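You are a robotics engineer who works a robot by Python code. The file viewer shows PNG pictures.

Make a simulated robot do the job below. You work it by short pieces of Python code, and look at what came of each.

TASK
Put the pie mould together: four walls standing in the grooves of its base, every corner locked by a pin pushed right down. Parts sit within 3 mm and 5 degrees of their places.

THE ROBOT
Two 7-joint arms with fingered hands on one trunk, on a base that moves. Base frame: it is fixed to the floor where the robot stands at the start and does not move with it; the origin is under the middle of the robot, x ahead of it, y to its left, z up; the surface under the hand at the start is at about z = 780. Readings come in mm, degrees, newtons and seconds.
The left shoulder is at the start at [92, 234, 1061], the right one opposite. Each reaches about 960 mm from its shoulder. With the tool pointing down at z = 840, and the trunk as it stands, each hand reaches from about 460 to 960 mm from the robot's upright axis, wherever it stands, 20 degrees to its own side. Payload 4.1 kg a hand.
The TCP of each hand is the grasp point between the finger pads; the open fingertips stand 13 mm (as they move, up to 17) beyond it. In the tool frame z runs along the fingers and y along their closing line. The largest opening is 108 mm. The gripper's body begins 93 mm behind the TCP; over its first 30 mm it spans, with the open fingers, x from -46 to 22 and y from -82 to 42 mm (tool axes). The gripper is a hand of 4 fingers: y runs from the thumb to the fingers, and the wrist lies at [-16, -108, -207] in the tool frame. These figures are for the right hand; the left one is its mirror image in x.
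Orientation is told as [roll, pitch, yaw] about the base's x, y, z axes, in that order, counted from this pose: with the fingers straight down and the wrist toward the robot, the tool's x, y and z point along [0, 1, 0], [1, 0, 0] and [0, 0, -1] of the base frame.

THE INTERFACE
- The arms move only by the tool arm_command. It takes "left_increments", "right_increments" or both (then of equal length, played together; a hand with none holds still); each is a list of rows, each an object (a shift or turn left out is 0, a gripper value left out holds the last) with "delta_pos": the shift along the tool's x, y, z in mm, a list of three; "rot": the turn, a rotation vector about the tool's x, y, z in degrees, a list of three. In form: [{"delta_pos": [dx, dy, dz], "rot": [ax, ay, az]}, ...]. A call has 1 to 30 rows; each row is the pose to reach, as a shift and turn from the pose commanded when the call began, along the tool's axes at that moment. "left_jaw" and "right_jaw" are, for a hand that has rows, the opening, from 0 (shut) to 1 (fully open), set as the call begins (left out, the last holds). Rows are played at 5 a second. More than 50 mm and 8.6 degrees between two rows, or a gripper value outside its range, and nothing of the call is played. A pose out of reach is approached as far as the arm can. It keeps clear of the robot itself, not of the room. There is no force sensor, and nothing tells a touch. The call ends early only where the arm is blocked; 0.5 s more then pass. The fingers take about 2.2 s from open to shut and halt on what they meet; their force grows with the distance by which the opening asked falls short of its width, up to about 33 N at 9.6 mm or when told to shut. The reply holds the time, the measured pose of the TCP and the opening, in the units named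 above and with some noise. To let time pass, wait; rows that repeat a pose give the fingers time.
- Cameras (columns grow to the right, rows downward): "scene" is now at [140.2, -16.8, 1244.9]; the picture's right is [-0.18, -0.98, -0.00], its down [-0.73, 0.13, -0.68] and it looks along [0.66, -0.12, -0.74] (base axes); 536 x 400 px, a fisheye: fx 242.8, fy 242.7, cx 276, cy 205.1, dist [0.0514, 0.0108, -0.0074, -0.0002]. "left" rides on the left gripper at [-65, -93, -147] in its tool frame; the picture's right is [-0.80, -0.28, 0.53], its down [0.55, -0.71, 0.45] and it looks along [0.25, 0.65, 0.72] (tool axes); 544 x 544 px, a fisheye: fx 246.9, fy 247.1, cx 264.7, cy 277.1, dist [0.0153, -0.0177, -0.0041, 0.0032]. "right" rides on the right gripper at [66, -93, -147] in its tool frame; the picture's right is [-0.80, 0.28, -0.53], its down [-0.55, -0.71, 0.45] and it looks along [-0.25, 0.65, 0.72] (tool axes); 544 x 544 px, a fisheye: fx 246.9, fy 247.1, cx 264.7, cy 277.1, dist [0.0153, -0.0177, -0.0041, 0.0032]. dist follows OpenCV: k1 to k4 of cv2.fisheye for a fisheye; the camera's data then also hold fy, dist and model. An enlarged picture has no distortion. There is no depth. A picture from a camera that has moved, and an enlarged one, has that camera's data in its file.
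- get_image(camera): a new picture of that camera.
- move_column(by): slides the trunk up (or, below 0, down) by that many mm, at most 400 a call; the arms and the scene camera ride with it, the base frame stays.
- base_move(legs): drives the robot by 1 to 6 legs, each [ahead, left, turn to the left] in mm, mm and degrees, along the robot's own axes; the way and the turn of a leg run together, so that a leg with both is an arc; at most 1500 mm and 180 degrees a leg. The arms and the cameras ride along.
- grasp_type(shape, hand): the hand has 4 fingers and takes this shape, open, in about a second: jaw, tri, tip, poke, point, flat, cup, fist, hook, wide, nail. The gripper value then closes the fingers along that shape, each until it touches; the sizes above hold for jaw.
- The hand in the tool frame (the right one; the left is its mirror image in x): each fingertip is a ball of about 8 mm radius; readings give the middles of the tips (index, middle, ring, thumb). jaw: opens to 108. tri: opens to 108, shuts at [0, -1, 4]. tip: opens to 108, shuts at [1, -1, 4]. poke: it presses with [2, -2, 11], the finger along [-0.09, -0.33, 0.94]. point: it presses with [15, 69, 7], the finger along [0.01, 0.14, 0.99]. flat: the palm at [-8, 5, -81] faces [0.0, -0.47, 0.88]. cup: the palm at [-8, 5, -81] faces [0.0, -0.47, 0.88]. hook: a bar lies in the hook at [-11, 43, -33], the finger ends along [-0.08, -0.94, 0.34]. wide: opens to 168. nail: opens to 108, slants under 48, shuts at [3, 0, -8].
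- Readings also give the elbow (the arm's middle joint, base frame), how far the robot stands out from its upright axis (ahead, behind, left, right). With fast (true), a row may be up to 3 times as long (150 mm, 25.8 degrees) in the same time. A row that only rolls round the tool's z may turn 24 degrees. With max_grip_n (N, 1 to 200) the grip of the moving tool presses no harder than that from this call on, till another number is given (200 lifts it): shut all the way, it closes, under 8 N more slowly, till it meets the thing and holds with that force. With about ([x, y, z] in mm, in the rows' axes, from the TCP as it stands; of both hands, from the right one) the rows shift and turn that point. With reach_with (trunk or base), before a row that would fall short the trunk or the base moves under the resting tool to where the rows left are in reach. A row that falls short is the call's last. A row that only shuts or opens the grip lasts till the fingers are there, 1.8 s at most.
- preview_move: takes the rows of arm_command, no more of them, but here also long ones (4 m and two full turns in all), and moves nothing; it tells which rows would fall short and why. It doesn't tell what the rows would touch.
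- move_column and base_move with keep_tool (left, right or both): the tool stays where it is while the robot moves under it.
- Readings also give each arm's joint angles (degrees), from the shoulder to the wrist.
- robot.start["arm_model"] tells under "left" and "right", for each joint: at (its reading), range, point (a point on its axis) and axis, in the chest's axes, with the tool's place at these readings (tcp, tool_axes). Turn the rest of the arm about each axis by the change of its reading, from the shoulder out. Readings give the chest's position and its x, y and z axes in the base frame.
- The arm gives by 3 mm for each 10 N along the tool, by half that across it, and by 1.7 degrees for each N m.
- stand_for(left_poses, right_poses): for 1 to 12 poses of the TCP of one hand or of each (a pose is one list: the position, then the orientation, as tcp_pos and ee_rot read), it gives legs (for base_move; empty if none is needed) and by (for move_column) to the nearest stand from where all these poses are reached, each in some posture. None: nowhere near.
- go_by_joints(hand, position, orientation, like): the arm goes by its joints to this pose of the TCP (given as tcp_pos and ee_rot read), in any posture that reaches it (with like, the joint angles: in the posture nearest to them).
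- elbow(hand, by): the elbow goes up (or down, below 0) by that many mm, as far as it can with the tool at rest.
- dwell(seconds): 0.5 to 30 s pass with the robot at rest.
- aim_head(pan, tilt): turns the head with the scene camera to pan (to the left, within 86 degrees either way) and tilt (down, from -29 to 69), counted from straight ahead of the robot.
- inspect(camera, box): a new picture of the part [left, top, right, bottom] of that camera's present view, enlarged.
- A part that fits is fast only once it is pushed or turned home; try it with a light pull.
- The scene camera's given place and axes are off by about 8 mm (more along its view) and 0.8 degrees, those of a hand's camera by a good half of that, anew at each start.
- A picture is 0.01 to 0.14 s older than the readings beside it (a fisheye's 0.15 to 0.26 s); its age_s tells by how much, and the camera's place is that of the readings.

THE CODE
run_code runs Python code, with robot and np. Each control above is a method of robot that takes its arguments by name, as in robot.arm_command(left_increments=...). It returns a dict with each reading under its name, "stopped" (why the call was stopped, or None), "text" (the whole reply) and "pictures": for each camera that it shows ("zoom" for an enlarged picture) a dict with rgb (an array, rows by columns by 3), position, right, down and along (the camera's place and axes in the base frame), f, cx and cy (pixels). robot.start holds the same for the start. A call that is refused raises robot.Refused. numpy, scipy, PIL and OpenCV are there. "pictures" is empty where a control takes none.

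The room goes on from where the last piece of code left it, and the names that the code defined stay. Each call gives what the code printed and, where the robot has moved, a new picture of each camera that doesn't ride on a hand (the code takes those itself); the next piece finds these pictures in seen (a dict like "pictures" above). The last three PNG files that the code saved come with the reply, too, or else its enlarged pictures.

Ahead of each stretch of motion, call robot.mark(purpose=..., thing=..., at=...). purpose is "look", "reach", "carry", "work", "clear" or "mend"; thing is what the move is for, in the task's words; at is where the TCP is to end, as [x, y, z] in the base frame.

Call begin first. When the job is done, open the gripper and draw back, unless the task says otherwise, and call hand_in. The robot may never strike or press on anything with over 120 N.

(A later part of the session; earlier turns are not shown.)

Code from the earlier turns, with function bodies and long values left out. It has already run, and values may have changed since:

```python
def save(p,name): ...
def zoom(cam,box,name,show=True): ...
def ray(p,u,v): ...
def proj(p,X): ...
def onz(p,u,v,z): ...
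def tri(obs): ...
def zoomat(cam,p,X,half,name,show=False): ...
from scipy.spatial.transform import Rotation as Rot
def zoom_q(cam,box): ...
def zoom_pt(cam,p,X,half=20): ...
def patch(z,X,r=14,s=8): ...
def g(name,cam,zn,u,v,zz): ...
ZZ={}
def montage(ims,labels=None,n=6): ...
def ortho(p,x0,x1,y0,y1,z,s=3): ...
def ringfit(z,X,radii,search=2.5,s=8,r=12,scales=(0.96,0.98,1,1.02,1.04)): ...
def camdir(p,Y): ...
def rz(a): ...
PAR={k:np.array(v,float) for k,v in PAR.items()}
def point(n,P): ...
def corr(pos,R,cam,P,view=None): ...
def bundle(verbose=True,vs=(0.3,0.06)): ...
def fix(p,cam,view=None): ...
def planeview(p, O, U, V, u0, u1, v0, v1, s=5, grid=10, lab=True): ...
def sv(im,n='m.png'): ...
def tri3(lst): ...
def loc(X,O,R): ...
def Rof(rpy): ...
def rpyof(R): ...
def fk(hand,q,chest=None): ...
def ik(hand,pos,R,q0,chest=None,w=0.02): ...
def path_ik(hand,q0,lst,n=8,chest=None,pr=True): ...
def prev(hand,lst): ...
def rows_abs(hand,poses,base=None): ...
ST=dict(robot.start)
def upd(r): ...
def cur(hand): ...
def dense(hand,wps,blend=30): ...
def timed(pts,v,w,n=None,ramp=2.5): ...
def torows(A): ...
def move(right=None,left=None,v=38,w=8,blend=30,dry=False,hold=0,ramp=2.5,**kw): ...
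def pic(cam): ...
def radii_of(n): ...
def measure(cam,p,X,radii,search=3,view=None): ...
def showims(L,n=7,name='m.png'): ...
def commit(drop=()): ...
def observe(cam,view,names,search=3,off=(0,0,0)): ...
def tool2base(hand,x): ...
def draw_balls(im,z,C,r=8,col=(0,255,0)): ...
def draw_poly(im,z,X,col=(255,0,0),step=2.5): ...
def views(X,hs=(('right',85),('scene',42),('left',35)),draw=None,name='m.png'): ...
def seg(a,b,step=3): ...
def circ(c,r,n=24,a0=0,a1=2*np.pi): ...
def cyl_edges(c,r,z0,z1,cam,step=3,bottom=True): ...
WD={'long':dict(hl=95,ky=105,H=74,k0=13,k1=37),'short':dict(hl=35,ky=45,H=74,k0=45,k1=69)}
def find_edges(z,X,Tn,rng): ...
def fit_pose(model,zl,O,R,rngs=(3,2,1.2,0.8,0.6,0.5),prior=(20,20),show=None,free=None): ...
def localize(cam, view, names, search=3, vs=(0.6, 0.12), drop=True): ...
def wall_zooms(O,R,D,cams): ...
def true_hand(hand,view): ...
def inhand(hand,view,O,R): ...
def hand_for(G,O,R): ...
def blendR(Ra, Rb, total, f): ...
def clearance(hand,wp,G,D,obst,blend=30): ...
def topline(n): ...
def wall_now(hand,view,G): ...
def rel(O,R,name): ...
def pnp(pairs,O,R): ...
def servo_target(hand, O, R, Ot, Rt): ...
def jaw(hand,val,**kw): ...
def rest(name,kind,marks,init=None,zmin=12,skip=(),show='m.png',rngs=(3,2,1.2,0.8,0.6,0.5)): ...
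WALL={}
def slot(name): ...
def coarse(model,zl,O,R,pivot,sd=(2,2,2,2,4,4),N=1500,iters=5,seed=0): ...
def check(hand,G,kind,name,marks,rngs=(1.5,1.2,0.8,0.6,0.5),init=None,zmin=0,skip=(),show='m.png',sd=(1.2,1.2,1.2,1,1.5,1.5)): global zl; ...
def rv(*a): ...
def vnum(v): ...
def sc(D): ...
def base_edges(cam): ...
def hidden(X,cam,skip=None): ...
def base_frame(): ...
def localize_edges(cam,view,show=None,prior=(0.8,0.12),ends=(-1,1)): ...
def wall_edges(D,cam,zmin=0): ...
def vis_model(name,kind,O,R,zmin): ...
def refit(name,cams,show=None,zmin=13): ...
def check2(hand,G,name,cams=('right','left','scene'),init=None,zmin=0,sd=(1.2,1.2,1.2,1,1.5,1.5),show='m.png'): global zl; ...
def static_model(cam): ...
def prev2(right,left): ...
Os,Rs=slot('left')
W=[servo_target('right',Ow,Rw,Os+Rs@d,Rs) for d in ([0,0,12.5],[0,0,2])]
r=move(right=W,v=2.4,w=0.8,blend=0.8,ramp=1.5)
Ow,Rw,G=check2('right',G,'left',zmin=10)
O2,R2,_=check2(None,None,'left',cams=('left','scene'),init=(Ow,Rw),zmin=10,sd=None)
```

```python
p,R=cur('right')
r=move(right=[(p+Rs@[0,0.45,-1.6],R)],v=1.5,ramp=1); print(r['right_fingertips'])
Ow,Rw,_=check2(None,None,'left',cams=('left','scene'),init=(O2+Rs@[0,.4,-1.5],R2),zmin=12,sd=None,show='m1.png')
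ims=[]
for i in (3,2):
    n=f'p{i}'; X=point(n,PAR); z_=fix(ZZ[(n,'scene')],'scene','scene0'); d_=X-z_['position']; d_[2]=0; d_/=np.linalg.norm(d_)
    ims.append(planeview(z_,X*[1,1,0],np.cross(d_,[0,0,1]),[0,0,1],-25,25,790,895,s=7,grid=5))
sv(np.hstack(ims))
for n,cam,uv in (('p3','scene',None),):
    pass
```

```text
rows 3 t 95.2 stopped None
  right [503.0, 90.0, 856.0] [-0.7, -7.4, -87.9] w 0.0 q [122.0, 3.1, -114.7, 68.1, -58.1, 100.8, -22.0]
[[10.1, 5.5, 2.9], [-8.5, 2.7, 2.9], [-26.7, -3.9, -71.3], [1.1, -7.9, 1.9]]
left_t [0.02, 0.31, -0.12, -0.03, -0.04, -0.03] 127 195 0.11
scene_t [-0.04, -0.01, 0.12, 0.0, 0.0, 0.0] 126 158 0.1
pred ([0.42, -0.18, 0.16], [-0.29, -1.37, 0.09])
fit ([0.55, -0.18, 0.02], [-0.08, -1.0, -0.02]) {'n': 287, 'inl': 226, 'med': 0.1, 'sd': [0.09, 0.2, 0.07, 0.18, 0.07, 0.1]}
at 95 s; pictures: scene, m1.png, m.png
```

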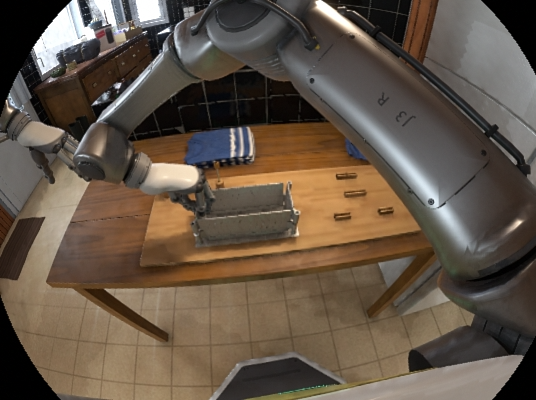

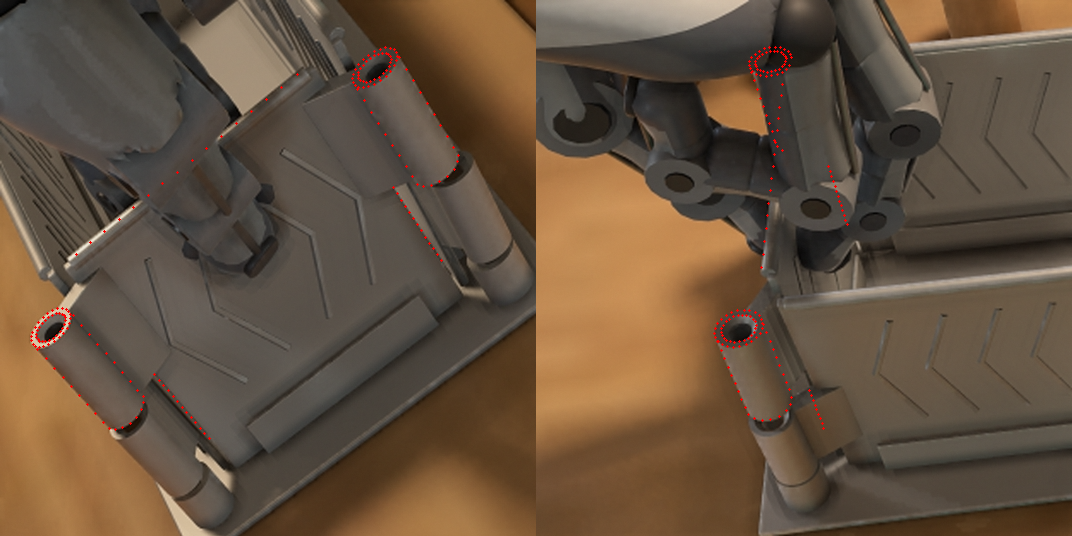

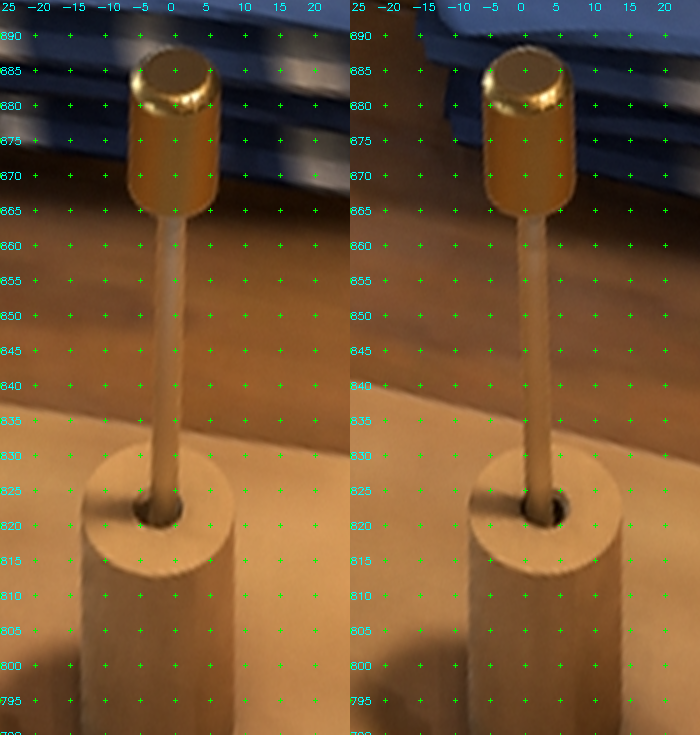

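```python
WALL['left']=(Ow,Rw)
p,R=cur('right')
robot.mark(purpose='clear',thing='short wall (left groove)',at=[float(p[0]),float(p[1]),915.])
jaw('right',0.28)
p,R=cur('right')
X=point('p1',PAR); yawp=-22; Rg=Rof([0,0,yawp]); gp=X*[1,1,0]+[0,0,881.5]-Rg@[0,1.2,0]
wp=[(p+[0,4,68],R),(gp+[0,0,58],Rof([0,0,yawp-5])),(gp+[0,0,30],Rg)]
move(right=wp,dry=True,blend=[22,22])
robot.mark(purpose='reach',thing='pin (far left corner)',at=gp.round(1).tolist())
r=move(right=wp,blend=[22,22],v=30)
Os,Rs=slot('left')
Ow,Rw,_=check2(None,None,'left',zmin=12,init=(Os,Rs@rv(0,3,0)),sd=(1,1,.5,.5,2.5,1),show='m1.png'); WALL['left']=(Ow,Rw)
pr=pic('right'); pl=pic('left'); sv(np.hstack([pl['rgb'],pr['rgb']]))
```

```text
jaw 96.8 [501.1, 91.4, 854.2] [-0.7, -7.4, -87.9] 31.3 [[10.2, 22.9, 3.6], [-8.8, 21.6, 3.9], [-27.3, -7.3, -59.5], [-0.9, -23.9, 3.2]]
13 rows: every row is in reach
right fingertips at the last pose, as now bent (base frame): [[652.0, 151.0, 909.0], [644.0, 134.0, 909.0], [610.0, 128.0, 973.0], [605.0, 159.0, 910.0]]
rows 13 t 99.9 stopped None
  right [627.7, 149.6, 912.5] [0.1, -0.2, -21.8] w 31.4 q [123.2, 13.1, -107.4, 68.6, -84.2, 72.3, -80.4]
right_t [-0.28, -0.04, -0.6, -0.16, 0.11, 0.19] 188 279 0.16
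left_t [-0.25, 0.29, 0.17, -0.07, -0.01, -0.0] 122 181 0.11
scene_t [-0.03, -0.18, 0.13, 0.03, 0.0, 0.0] 102 125 0.1
pred ([0.0, 0.0, 0.0], [-0.0, 3.0, -0.0])
coarse [ 0.7  0.  -0.2  0.1  1.2  0.1]
fit ([-0.31, 0.04, 0.02], [-0.05, 3.81, 0.07]) {'n': 530, 'inl': 414, 'med': 0.1, 'sd': [0.06, 0.12, 0.05, 0.11, 0.05, 0.05]}
at 100 s; pictures: scene, m1.png, m.png
```

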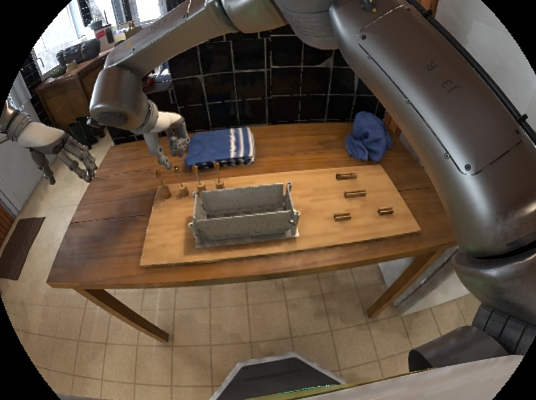

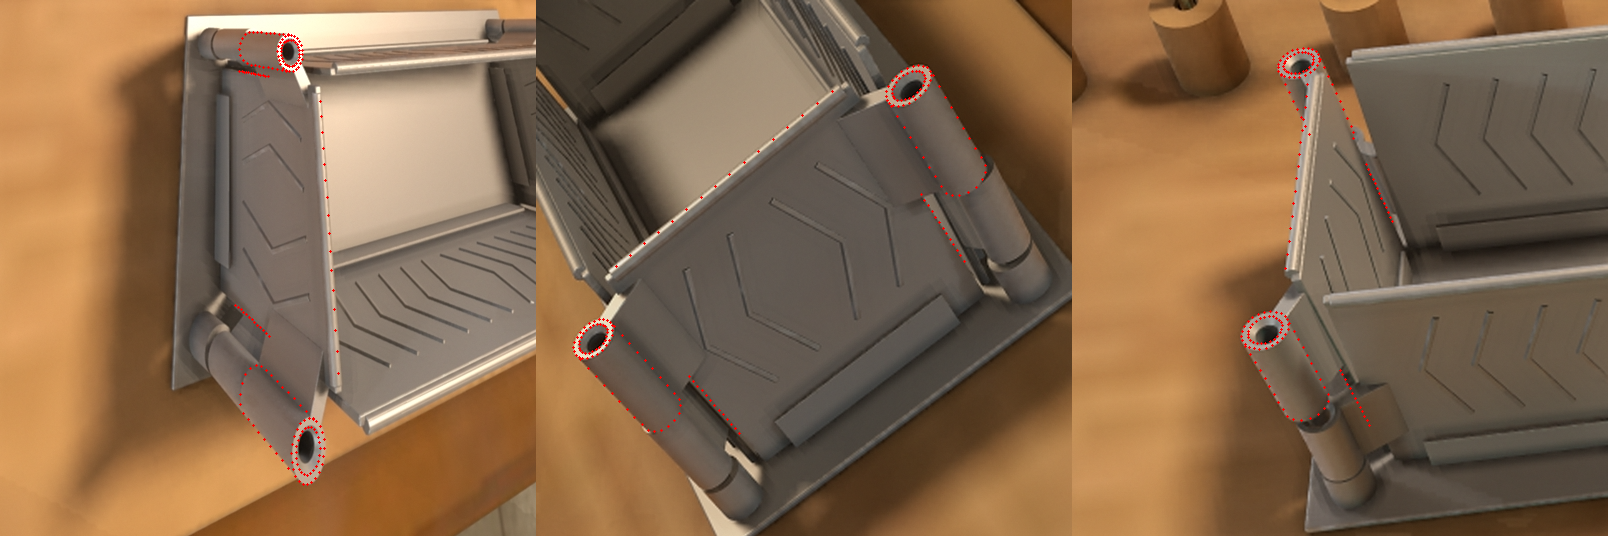

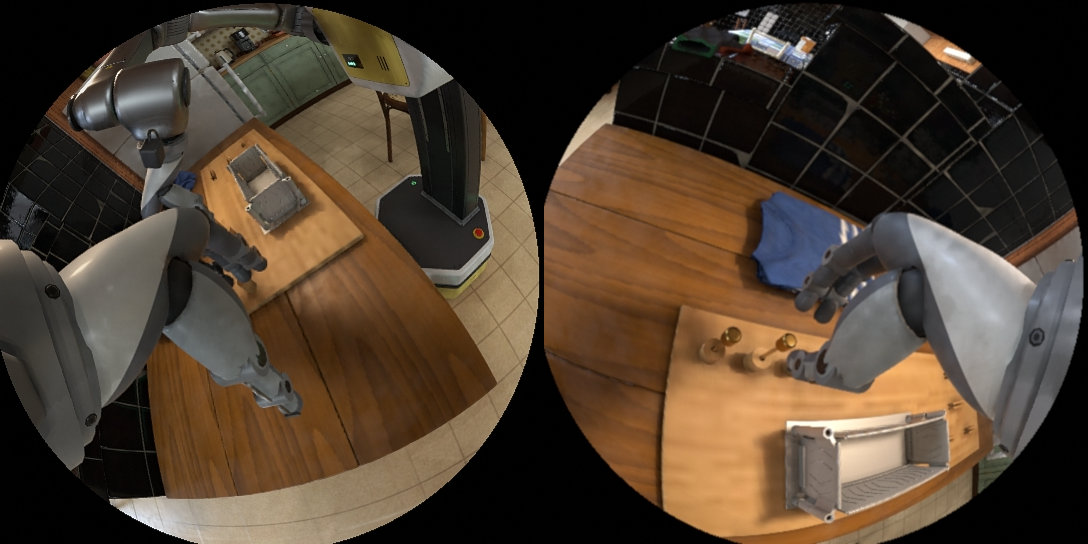

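```python
PIN=dict(hh=17.5,rh=6.5,rs=2.0,ls=70)
def pin_edges(cam,zlo=None,zhi=-1,head=True,top=True,tip=False):
    zlo=-PIN['ls']+3 if zlo is None else zlo
    E=[]
    d=np.hypot(*cam[:2]); hide=PIN['rh']*max(cam[2],0)/max(d,1)
    zh=min(zhi,-hide-0.5)
    if zh>zlo+2: E+=cyl_edges((0,0),PIN['rs'],zlo,zh,cam,step=1.5,bottom=False)
    if head: E+=cyl_edges((0,0),PIN['rh'],1.5,PIN['hh']-2.5,cam,step=1.5,bottom=False)
    if top: E.append(circ([0,0,PIN['hh']],4.5,16))
    return np.vstack([e[0] for e in E]),np.vstack([e[1] for e in E])
def pin_zooms(X,cams,size=48):
    out=[]
    for cam in cams:
        q=fix(pic(cam),cam,cam+'_t'); h=int(max(16,247*size/np.linalg.norm(X-q['position'])))
        out.append(fix(zoom_pt(cam,q,X,h),cam,cam+'_t'))
    return out
def pin_in_holder(n,cams=('right','scene'),show='m.png'):
    X=point(n,PAR); zl_=pin_zooms(X-[0,0,28],cams,42); O=X-[0,0,PIN['hh']]; R=np.eye(3)
    mdl=lambda c:pin_edges(c,zlo=-42)
    O,R=coarse(mdl,zl_,O,R,np.array([0,0,17.]),(.7,.7,.3,2,2,.01))
    O,R,info=fit_pose(mdl,zl_,O,R,rngs=(1,.8,.6,.5),prior=(2,3),show=show)
    print(n,'top',O+R@[0,0,PIN['hh']],'was',X,'axis',np.degrees(R[:2,2]).round(1),info); return O,R,zl_
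Op,Rp,zl=pin_in_holder('p1')
P,Rh=true_hand('right','right_t'); print('hand',P,rpyof(Rh),'head centre in tool',Rh.T@(Op+Rp@[0,0,9]-P))
tips=P+np.array(ST['right_fingertips'])[[0,1,3]]@Rh.T
ims=[]
for z in pin_zooms(P-[0,0,15],('right','scene'),48):
    im=z['rgb'].copy(); draw_balls(im,z,tips); ims.append(im[:536,:536])
sv(np.hstack(ims),'m1.png')
```

```text
coarse [ 0.3 -0.3  0.8 -0.4  1.5 -0. ]
p1 top [628.6 150.3 884.6] was [628.  150.5 884.6] axis [1.7 0.4] {'n': 146, 'inl': 135, 'med': 0.05, 'sd': [0.06, 0.05, 0.18, 0.16, 0.16, 3.0]}
hand [626.9 149.9 912.8] [  0.1  -0.2 -22.1] head centre in tool [ 0.8  1.  36.7]
at 100 s; pictures: m.png, m1.png
```

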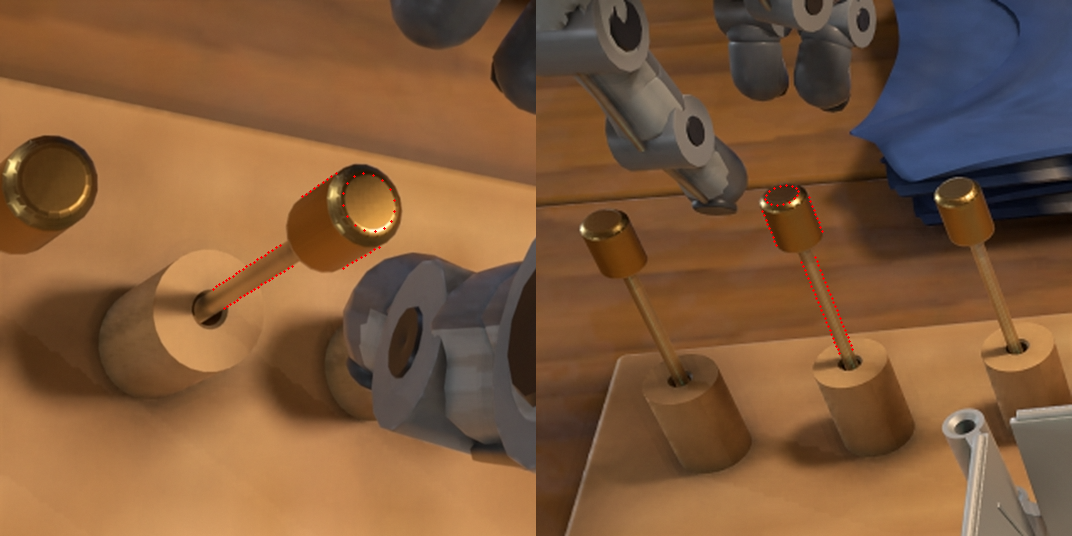

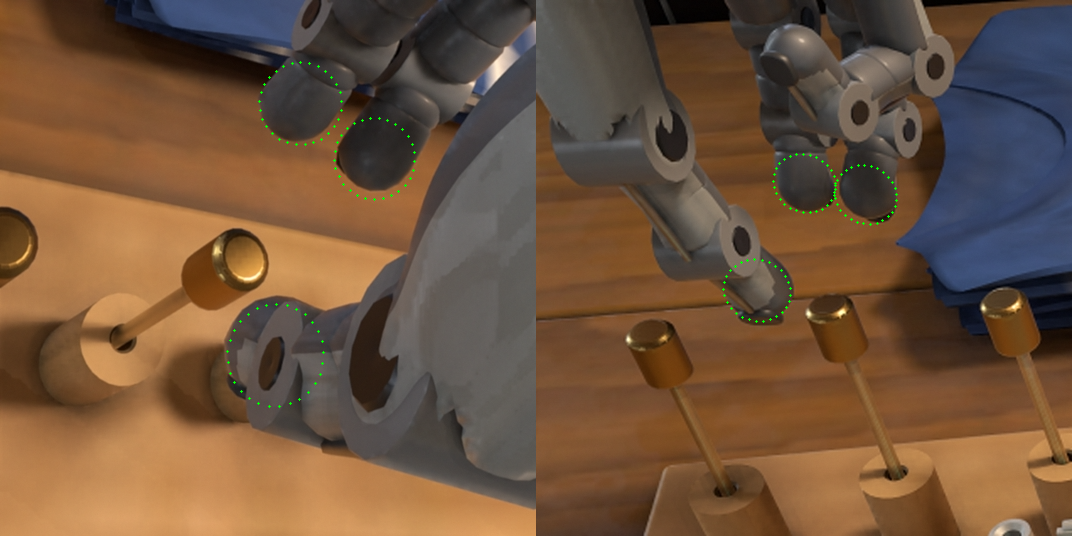

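```python
def go_grasp_pin(Op,Rp,want=(0.3,1.0,4.3),opening=0.04):
    P,Rh=true_hand('right','right_t'); d=(Op+Rp@[0,0,9])-(P+Rh@np.array(want)); p,R=cur('right')
    if np.hypot(*d[:2])>1.5: r=move(right=[(p+d*[1,1,0.3],R),(p+d,R)],v=11,blend=5)
    else: r=move(right=[(p+d,R)],v=11)
    return jaw('right',opening)
r=go_grasp_pin(Op,Rp)
zs=views(Op,hs=(('right',60),('scene',20)))
```

```text
rows 6 t 101.4 stopped None
  right [627.2, 151.0, 880.7] [0.1, -0.1, -21.8] w 31.4 q [121.1, 11.3, -108.4, 68.8, -85.9, 70.8, -78.0]
jaw 102.7 [627.3, 150.8, 880.7] [0.1, -0.1, -21.8] 6.1 [[9.1, 9.5, 3.7], [-8.9, 10.9, 4.8], [-27.5, -7.5, -64.3], [1.4, -10.1, 2.8]]
at 103 s; pictures: scene, m.png
```

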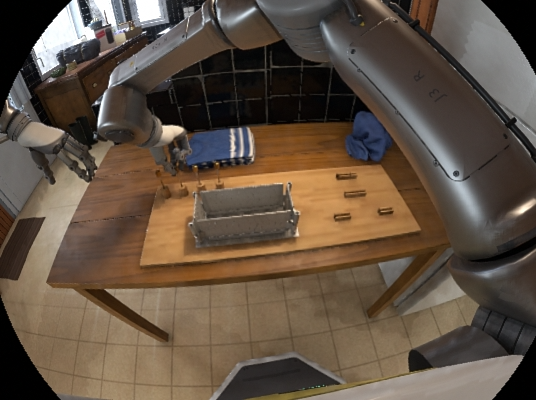

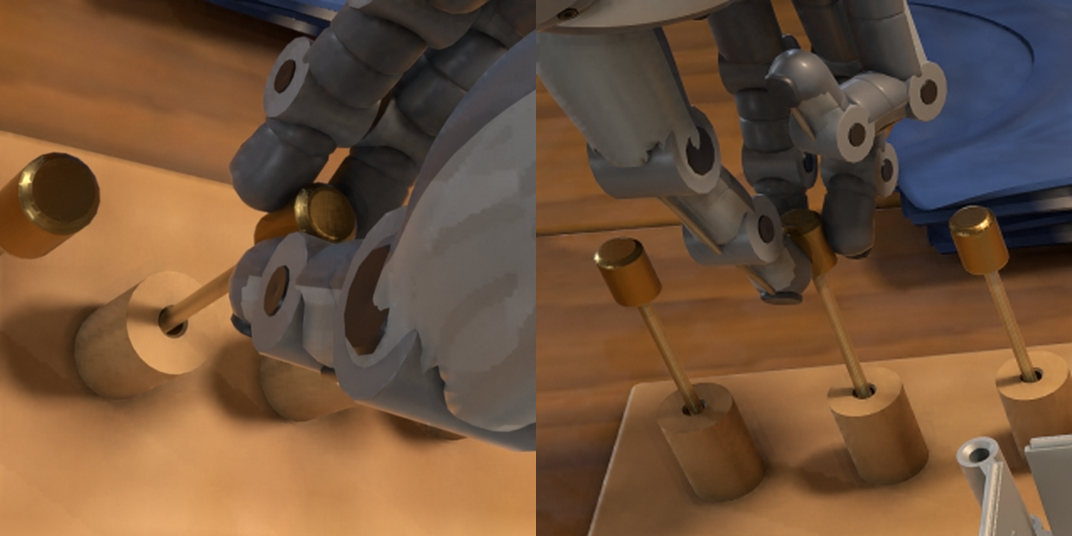

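```python
CORN={'FL':('left',-1,'far',1),'NL':('left',1,'near',-1),'FR':('right',1,'far',-1),'NR':('right',-1,'near',1)}
def corner_pts(n):
    sw,s,lw,t=CORN[n]; O,R=WALL[sw]; O2,R2=WALL[lw]; D=WD['short']
    OB,RB=base_frame(); S=OB+RB@[45*(1 if n[0]=='F' else -1),105*(1 if n[1]=='L' else -1),0]
    return dict(top=O+R@[8,s*45,D['k1']],bot=O+R@[8,s*45,D['k0']],ltop=O2+R2@[8,t*105,37],lbot=O2+R2@[8,t*105,13],S=S)
cp=corner_pts('FL'); OB,RB=base_frame(); print({k:(RB.T@(v-cp['S'])).round(1).tolist() for k,v in cp.items()},cp['S'])
p,R=cur('right'); tgt=np.r_[cp['top'][:2],p[2]+88]
wp=[(p+[0,0,88],R),(tgt,R)]
robot.mark(purpose='carry',thing='pin (far left corner)',at=(cp['S']+[0,0,83]).round(1).tolist())
r=move(right=wp,v=20,blend=30); print(r['right_width'],r['right_fingertips'])
for cam in ('right','left','scene'): localize_edges(cam,cam+'_t',prior=(0.7,0.1) if cam!='scene' else (0.4,0.05))
zl=pin_zooms(cp['top']+[0,0,45],('right','left','scene'),62)
sv(np.hstack([z['rgb'][:536,:536] for z in zl]))
```

```text
{'top': [-0.1, 4.4, 69.1], 'bot': [-0.1, 2.4, 39.2], 'ltop': [0.1, 0.4, 37.2], 'lbot': [-0.1, 0.4, 13.2], 'S': [0.0, 0.0, 0.0]} [547.8  98.5 794.7]
rows 11 t 105.4 stopped None
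  right [546.6, 103.6, 969.8] [0.1, -0.1, -21.8] w 7.4 q [131.5, 23.8, -104.4, 88.9, -82.1, 75.4, -72.0]
7.4 [[9.4, 8.6, 4.5], [-8.8, 10.0, 4.1], [-27.2, -4.9, -71.4], [1.3, -10.0, 2.6]]
right_t [0.38, -0.2, 0.28, 0.05, 0.06, 0.04] 144 233 0.13
left_t [-0.06, 0.26, -0.28, -0.03, -0.02, -0.05] 139 195 0.09
scene_t [-0.02, -0.01, 0.05, 0.0, -0.0, -0.0] 116 150 0.1
at 105 s; pictures: scene, m.png
```

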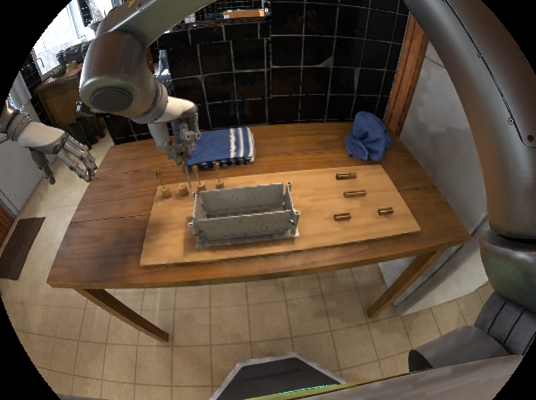

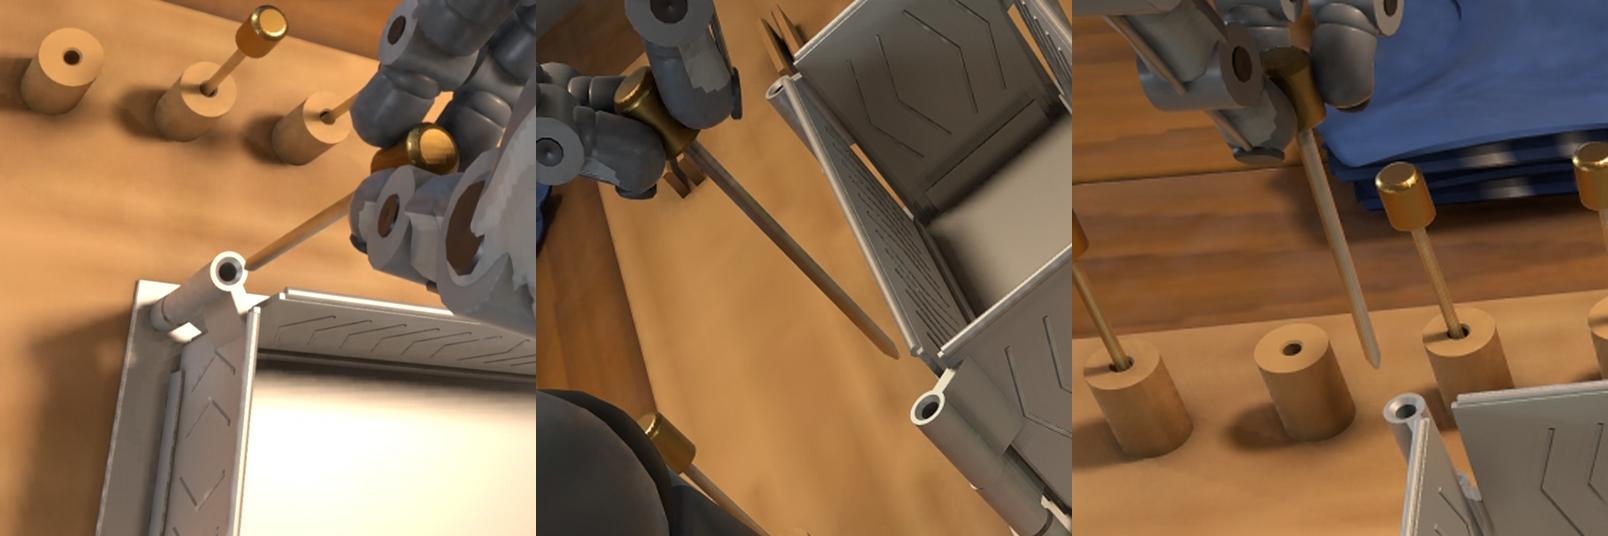

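```python
tip,e=tri([(zl[0],246,268),(zl[1],898-536,358),(zl[2],1377-1072,368)]); print(tip,e)
hd,e=tri([(zl[0],435,148),(zl[1],636-536,88),(zl[2],1286-1072,57)]); print(hd,e,np.linalg.norm(hd-tip))
def frame_from_axis(a):
    a=a/np.linalg.norm(a); v=np.cross([0,0,1],a); s=np.linalg.norm(v)
    return Rot.from_rotvec(v/max(s,1e-9)*np.arcsin(min(s,1))).as_matrix()
Rp=frame_from_axis(hd-tip); Op=hd-Rp@[0,0,PIN['hh']]; PIN['ls']=np.linalg.norm(hd-tip)-PIN['hh']
def pin_model(zlo=None):
    def m(c):
        M,T=pin_edges(c,zlo=(-PIN['ls']+6 if zlo is None else zlo))
        if zlo is None:
            a=np.arctan2(c[1],c[0])+np.pi/2; u=np.array([np.cos(a),np.sin(a),0])
            E=[seg(s*u*1.8+[0,0,-PIN['ls']+4.3],s*u*0.7+[0,0,-PIN['ls']+0.6],0.6) for s in (1,-1)]
            M=np.vstack([M]+[e[0] for e in E]); T=np.vstack([T]+[e[1] for e in E])
        return M,T
    return m
Op,Rp,info=fit_pose(pin_model(),zl,Op,Rp,rngs=(1.5,1,.8,.6,.5),prior=(2,3),show='m.png')
print(PIN,info,'tip rel. top',RB.T@(Op-Rp[:,2]*PIN['ls']-cp['top']),'axis',np.degrees((RB.T@Rp[:,2])[:2]))
ims=[]
for z in pin_zooms(tip,('right','left','scene'),8):
    d_=tip-z['position']; d_[2]=0; d_/=np.linalg.norm(d_); u=np.cross(d_,[0,0,1]); u-=Rp[:,2]*(u@Rp[:,2])
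    ims.append(planeview(z,Op,u,Rp[:,2],-8,8,-82,-58,s=20,grid=2))
sv(np.hstack(ims),'m1.png')
```

```text
[544.8 104.7 881.8] [0.1, 0.2, 0.2]
[549.5 101.3 973.3] [0.6, 0.8, 0.6] 91.68071788321804
{'hh': 17.5, 'rh': 6.5, 'rs': 2.0, 'ls': np.float64(74.18071788321804)} {'n': 341, 'inl': 269, 'med': 0.09, 'sd': [0.06, 0.06, 0.12, 0.16, 0.13, 2.98]} tip rel. top [-3.3  1.9 19.4] axis [ 2.8 -1.7]
at 105 s; pictures: m.png, m1.png
```

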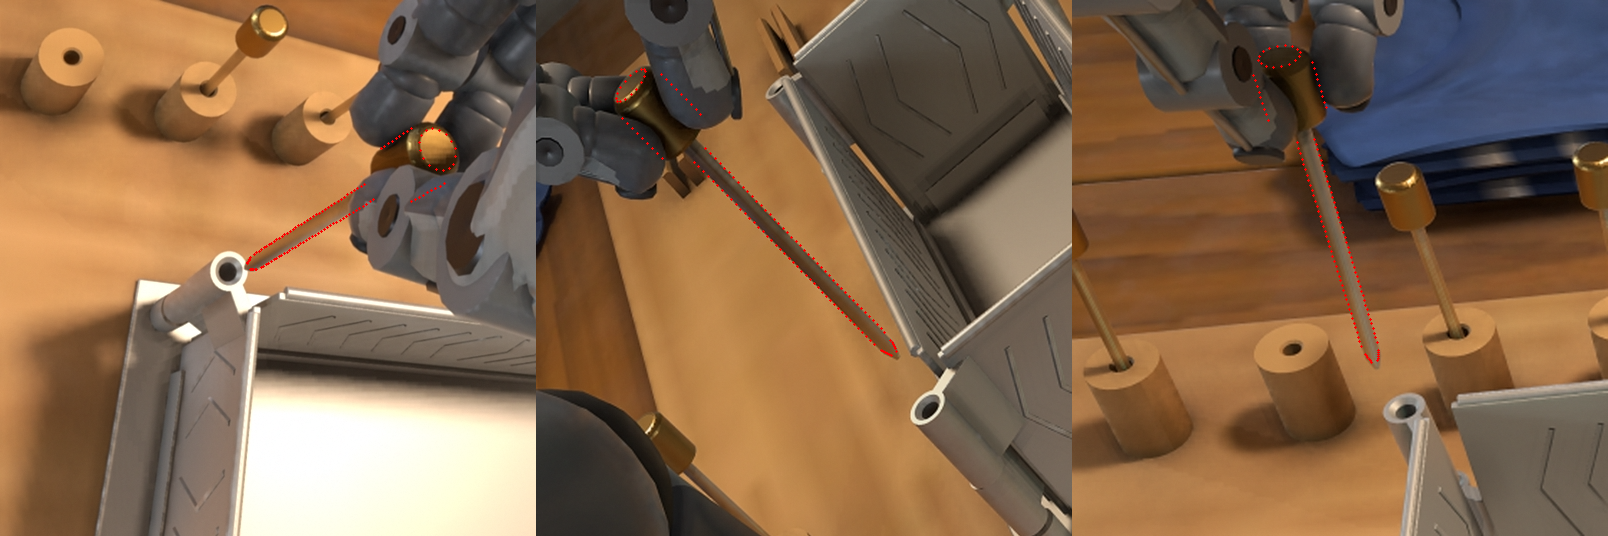

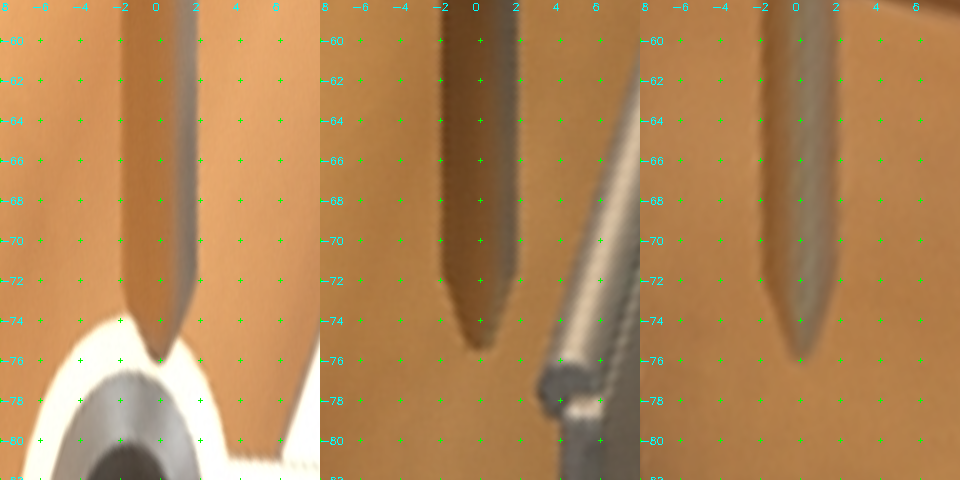

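```python
tip=Op-Rp[:,2]*75.7; PIN.update(ls=75.0,hh=17.3)
def pin_targets(tip,Rp,lst):
    # lst: (tip position, axis)
    out=[]
    for T_,a in lst:
        a=np.array(a,float); a/=np.linalg.norm(a); v=np.cross(Rp[:,2],a); s=np.linalg.norm(v)
        D=Rot.from_rotvec(v/max(s,1e-9)*np.arcsin(s)).as_matrix()
        out.append(servo_target('right',tip,Rp,np.array(T_),D@Rp))
    return out
up=[0,0,1.]
S=cp['S']; top=cp['top']; axis0=(cp['ltop']*[1,1,0]+S*[1,1,0])/2
W=pin_targets(tip,Rp,[(top+[0,0,4],up),(top+[0,0,-7],up),(axis0+[0,0,top[2]-20],up),(axis0+[0,0,top[2]-24],up)])
print([ (w[0].round(1),rpyof(w[1]).round(1)) for w in W])
robot.mark(purpose='work',thing='pin (far left corner)',at=(S+[0,0,88]).round(1).tolist())
P0_,R0h=cur('right'); Gp=(R0h.T@(tip-P0_),R0h.T@Rp)
r=move(right=W,v=4.5,w=1.2,blend=2.5,ramp=2); print(r['right_width'],r['right_fingertips'])
def pin_check(n,Gp,cams=('right','left','scene'),inside=False,sd=(1.2,1.2,1,1.5,1.5,.01),show='m.png',init=None):
    global zl
    for cam in cams: localize_edges(cam,cam+'_t',prior=(0.7,0.1) if cam!='scene' else (0.4,0.05))
    cp=corner_pts(n); OB,RB=base_frame()
    if init is None:
        P,Rh=cur('right'); T_=P+Rh@Gp[0]; R=Rh@Gp[1]
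    else: T_,R=init
    O=T_+R[:,2]*PIN['ls']
    zl=pin_zooms((O+[0,0,17]+cp['top']-[0,0,45 if inside else 8])/2,cams,max(45,(O[2]+17-cp['top'][2]+(45 if inside else 8))/2+8))
    mdl=pin_model(min(-3.5,cp['top'][2]+5-O[2]) if inside else None)
    if sd is not None: O,R=coarse(mdl,zl,O,R,np.array([0,0,9.]),sd)
    O,R,info=fit_pose(mdl,zl,O,R,rngs=(1.2,1,.8,.6,.5),prior=(2,3),show=show)
    T_=O-R[:,2]*PIN['ls']; P,Rh=cur('right')
    print('tip rel. socket',(RB.T@(T_-cp['S'])).round(1),'rel. knuckle top',(RB.T@(T_-cp['top'])).round(1),'head',(RB.T@(O+R[:,2]*9-cp['S'])).round(1),'axis',np.degrees((RB.T@R[:,2])[:2]).round(1),'head in tool',(Rh.T@(O+R[:,2]*9-P)).round(1),info)
    return T_,R,(Rh.T@(T_-P),Rh.T@R)
tip,Rp,Gp=pin_check('FL',Gp,inside=True)
```

```text
[(array([545.6, 104.3, 956. ]), array([ -0.6,  -3.3, -21.8])), (array([545.6, 104.3, 945. ]), array([ -0.6,  -3.3, -21.8])), (array([545.6, 100.1, 932. ]), array([ -0.6,  -3.3, -21.8])), (array([545.6, 100.1, 928. ]), array([ -0.6,  -3.3, -21.8]))]
rows 12 t 108.3 stopped None
  right [547.8, 99.5, 925.6] [-0.3, -3.1, -21.7] w 6.4 q [130.2, 20.7, -106.8, 91.8, -87.1, 73.6, -65.2]
6.4 [[8.8, 8.9, 4.6], [-8.8, 10.0, 4.1], [-26.9, -6.0, -68.0], [1.0, -12.1, 3.1]]
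right_t [0.03, 0.21, -0.87, -0.03, -0.05, -0.06] 139 196 0.1
left_t [-0.13, 0.24, -0.14, -0.05, -0.02, -0.01] 125 181 0.09
scene_t [-0.06, 0.0, 0.08, 0.0, -0.01, 0.0] 115 143 0.09
coarse [-2.1  0.2  1.   0.4  0.1  0. ]
tip rel. socket [-0.1  0.6 44.5] rel. knuckle top [  0.   -3.8 -24.5] head [ -0.1   0.1 128.5] axis [ 0.  -0.3] head in tool [-0.8  0.2  2.4] {'n': 213, 'inl': 162, 'med': 0.09, 'sd': [0.07, 0.08, 0.12, 0.16, 0.15, 3.0]}
at 108 s; pictures: scene, m.png
```

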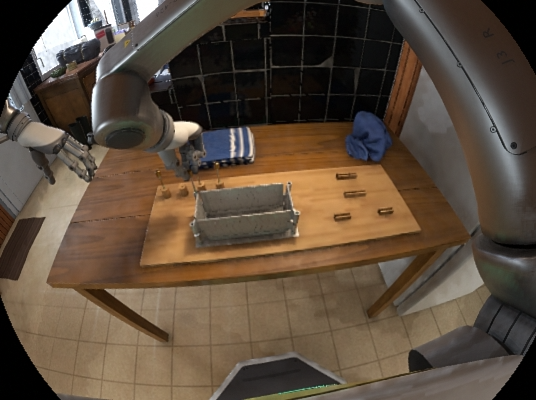

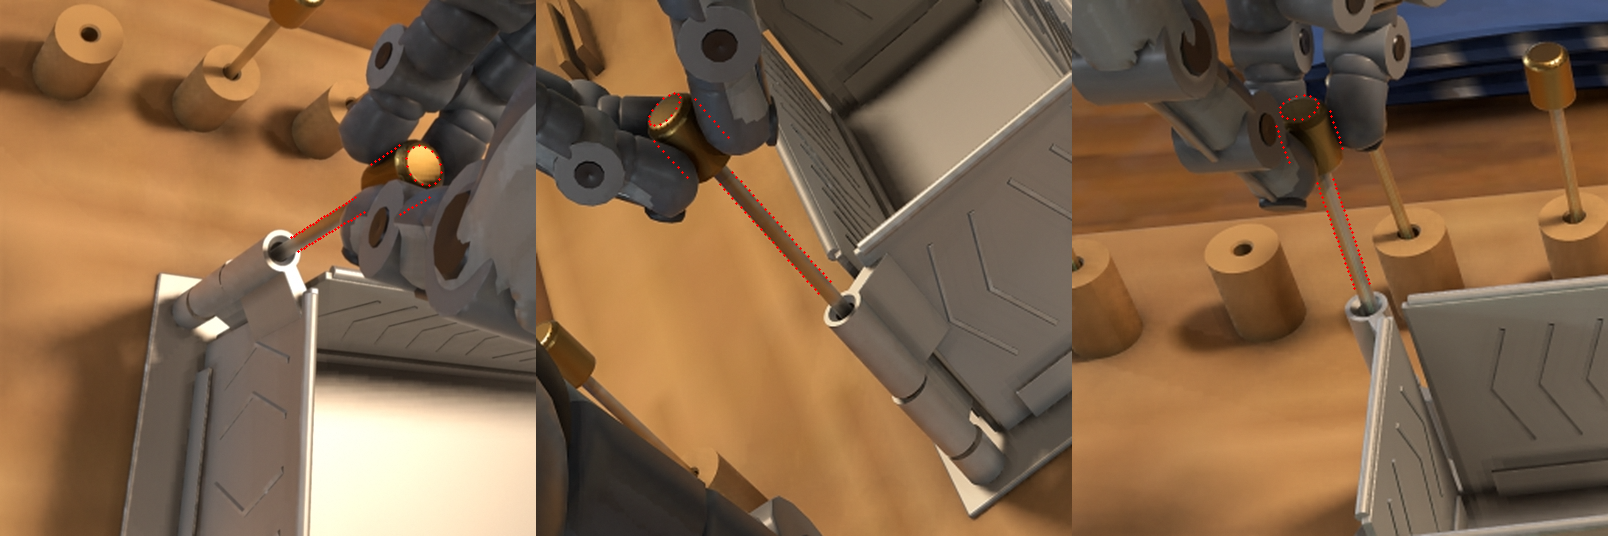

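```python
W=pin_targets(tip,Rp,[(S+[0,0.15,36],up),(S+[0,0.1,-1],up)])
r=move(right=W,v=4.5,w=1.2,blend=3,ramp=2); print(r['right_width'],r['right_fingertips'])
tip,Rp,Gp=pin_check('FL',Gp,inside=True)
```

```text
rows 13 t 111.4 stopped None
  right [547.2, 98.5, 880.9] [-0.9, -3.2, -21.8] w 6.7 q [127.8, 17.2, -109.4, 92.1, -89.5, 71.3, -61.1]
6.7 [[8.8, 8.9, 4.6], [-10.2, 9.8, 4.5], [-26.9, -6.0, -68.0], [1.3, -10.9, 3.8]]
right_t [0.15, 1.44, -0.47, -0.09, -0.0, -0.07] 152 197 0.09
left_t [-0.05, 0.18, -0.02, -0.03, -0.03, -0.03] 132 189 0.1
scene_t [-0.04, 0.01, 0.05, 0.0, -0.01, -0.01] 112 137 0.1
coarse [ 0.2 -1.   0.2 -2.9 -3.  -0. ]
tip rel. socket [ 3.2 -6.6  0.3] rel. knuckle top [  3.3 -10.9 -68.8] head [-0.1 -1.9 84.1] axis [-2.3  3.2] head in tool [-1.5  1.   2.2] {'n': 75, 'inl': 51, 'med': 0.15, 'sd': [0.25, 0.18, 0.13, 0.76, 1.0, 2.99]}
at 111 s; pictures: scene, m.png
```

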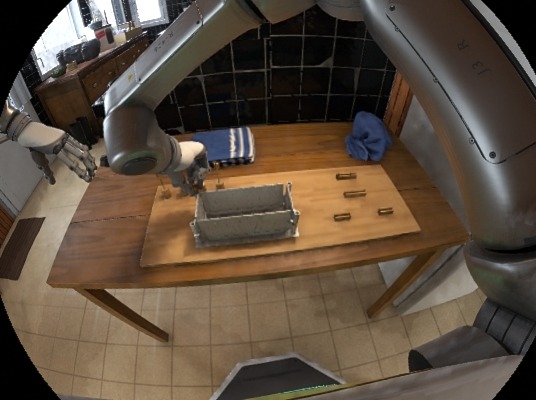

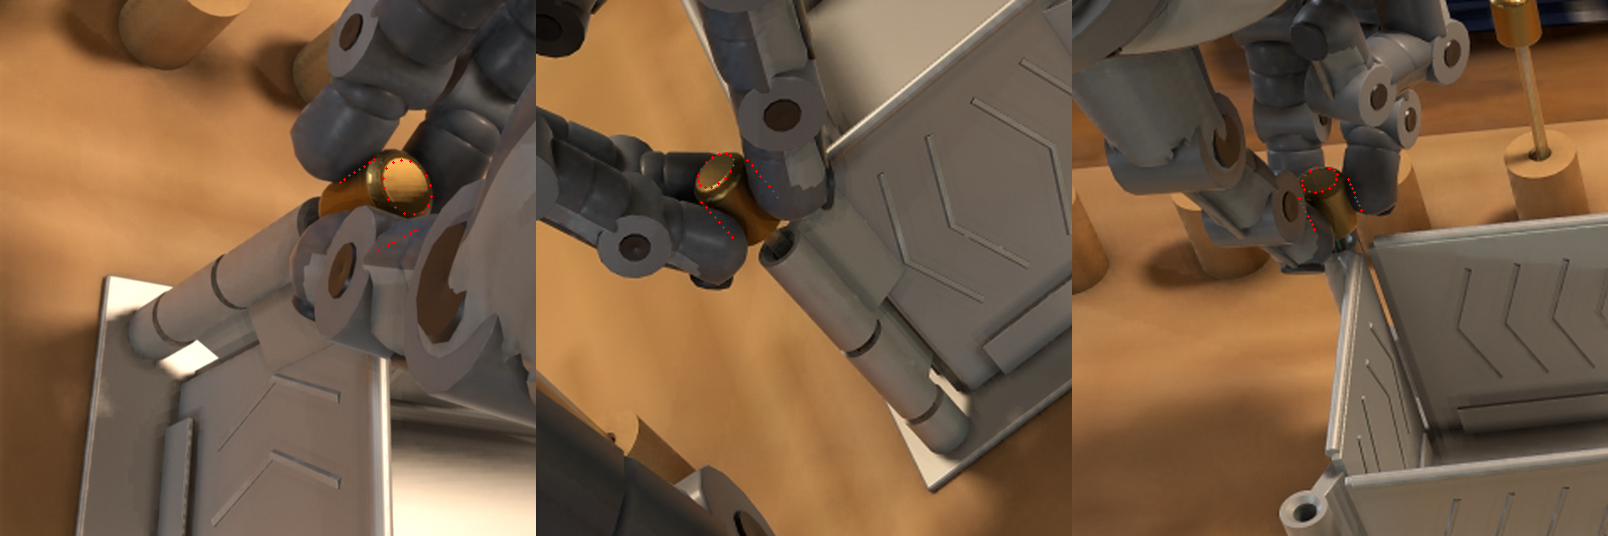

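```python
def head_top(n,cams=('right','left','scene'),z0=92.3,show='m1.png',loc_=False):
    cp=corner_pts(n); X=cp['S']+[0,0,z0]; OB,RB=base_frame()
    if loc_:
        for cam in cams: localize_edges(cam,cam+'_t',prior=(0.7,0.1) if cam!='scene' else (0.4,0.05))
    zl_=pin_zooms(X-[0,0,10],cams,22); O=X-[0,0,PIN['hh']]; mdl=lambda c:pin_edges(c,zlo=0)
    O,R=coarse(mdl,zl_,O,np.eye(3),np.array([0,0,17.]),(.8,.8,1.5,.01,.01,.01),N=600)
    O,R,info=fit_pose(mdl,zl_,O,R,rngs=(.8,.6,.5),prior=(2,.3),show=show)
    t=RB.T@(O+R[:,2]*PIN['hh']-cp['S']); print(n,'head top rel. socket floor',t.round(2).tolist(),info); return t
t0=head_top('FL')
p,R=cur('right'); r=move(right=[(p+[0,0.5,-3.5],R)],v=1.5,ramp=1); print(r['right_width'],r['right_fingertips'])
t1=head_top('FL',loc_=True,show='m.png')
```

```text
coarse [-0.8 -1.   0.3 -0.  -0.   0. ]
FL head top rel. socket floor [-0.74, -1.12, 92.51] {'n': 71, 'inl': 48, 'med': 0.13, 'sd': [0.11, 0.14, 0.12, 0.29, 0.28, 0.3]}
rows 4 t 112.8 stopped None
  right [546.5, 100.7, 880.4] [-0.8, -3.3, -21.8] w 6.2 q [127.7, 16.9, -109.4, 91.8, -89.6, 71.3, -61.0]
6.2 [[9.3, 7.9, 4.1], [-9.1, 10.9, 4.5], [-27.1, -4.5, -71.1], [1.3, -10.9, 3.8]]
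right_t [0.27, 0.48, 0.73, 0.05, 0.0, -0.03] 149 189 0.08
left_t [-0.18, 0.02, -0.05, -0.05, -0.02, -0.01] 123 173 0.11
scene_t [-0.01, -0.01, -0.03, 0.0, -0.01, -0.01] 115 147 0.1
coarse [ 0.7  0.1 -0.6  0.  -0.  -0. ]
FL head top rel. socket floor [0.8, 0.19, 91.71] {'n': 69, 'inl': 51, 'med': 0.1, 'sd': [0.11, 0.12, 0.12, 0.29, 0.29, 0.3]}
at 113 s; pictures: scene, m1.png, m.png
```

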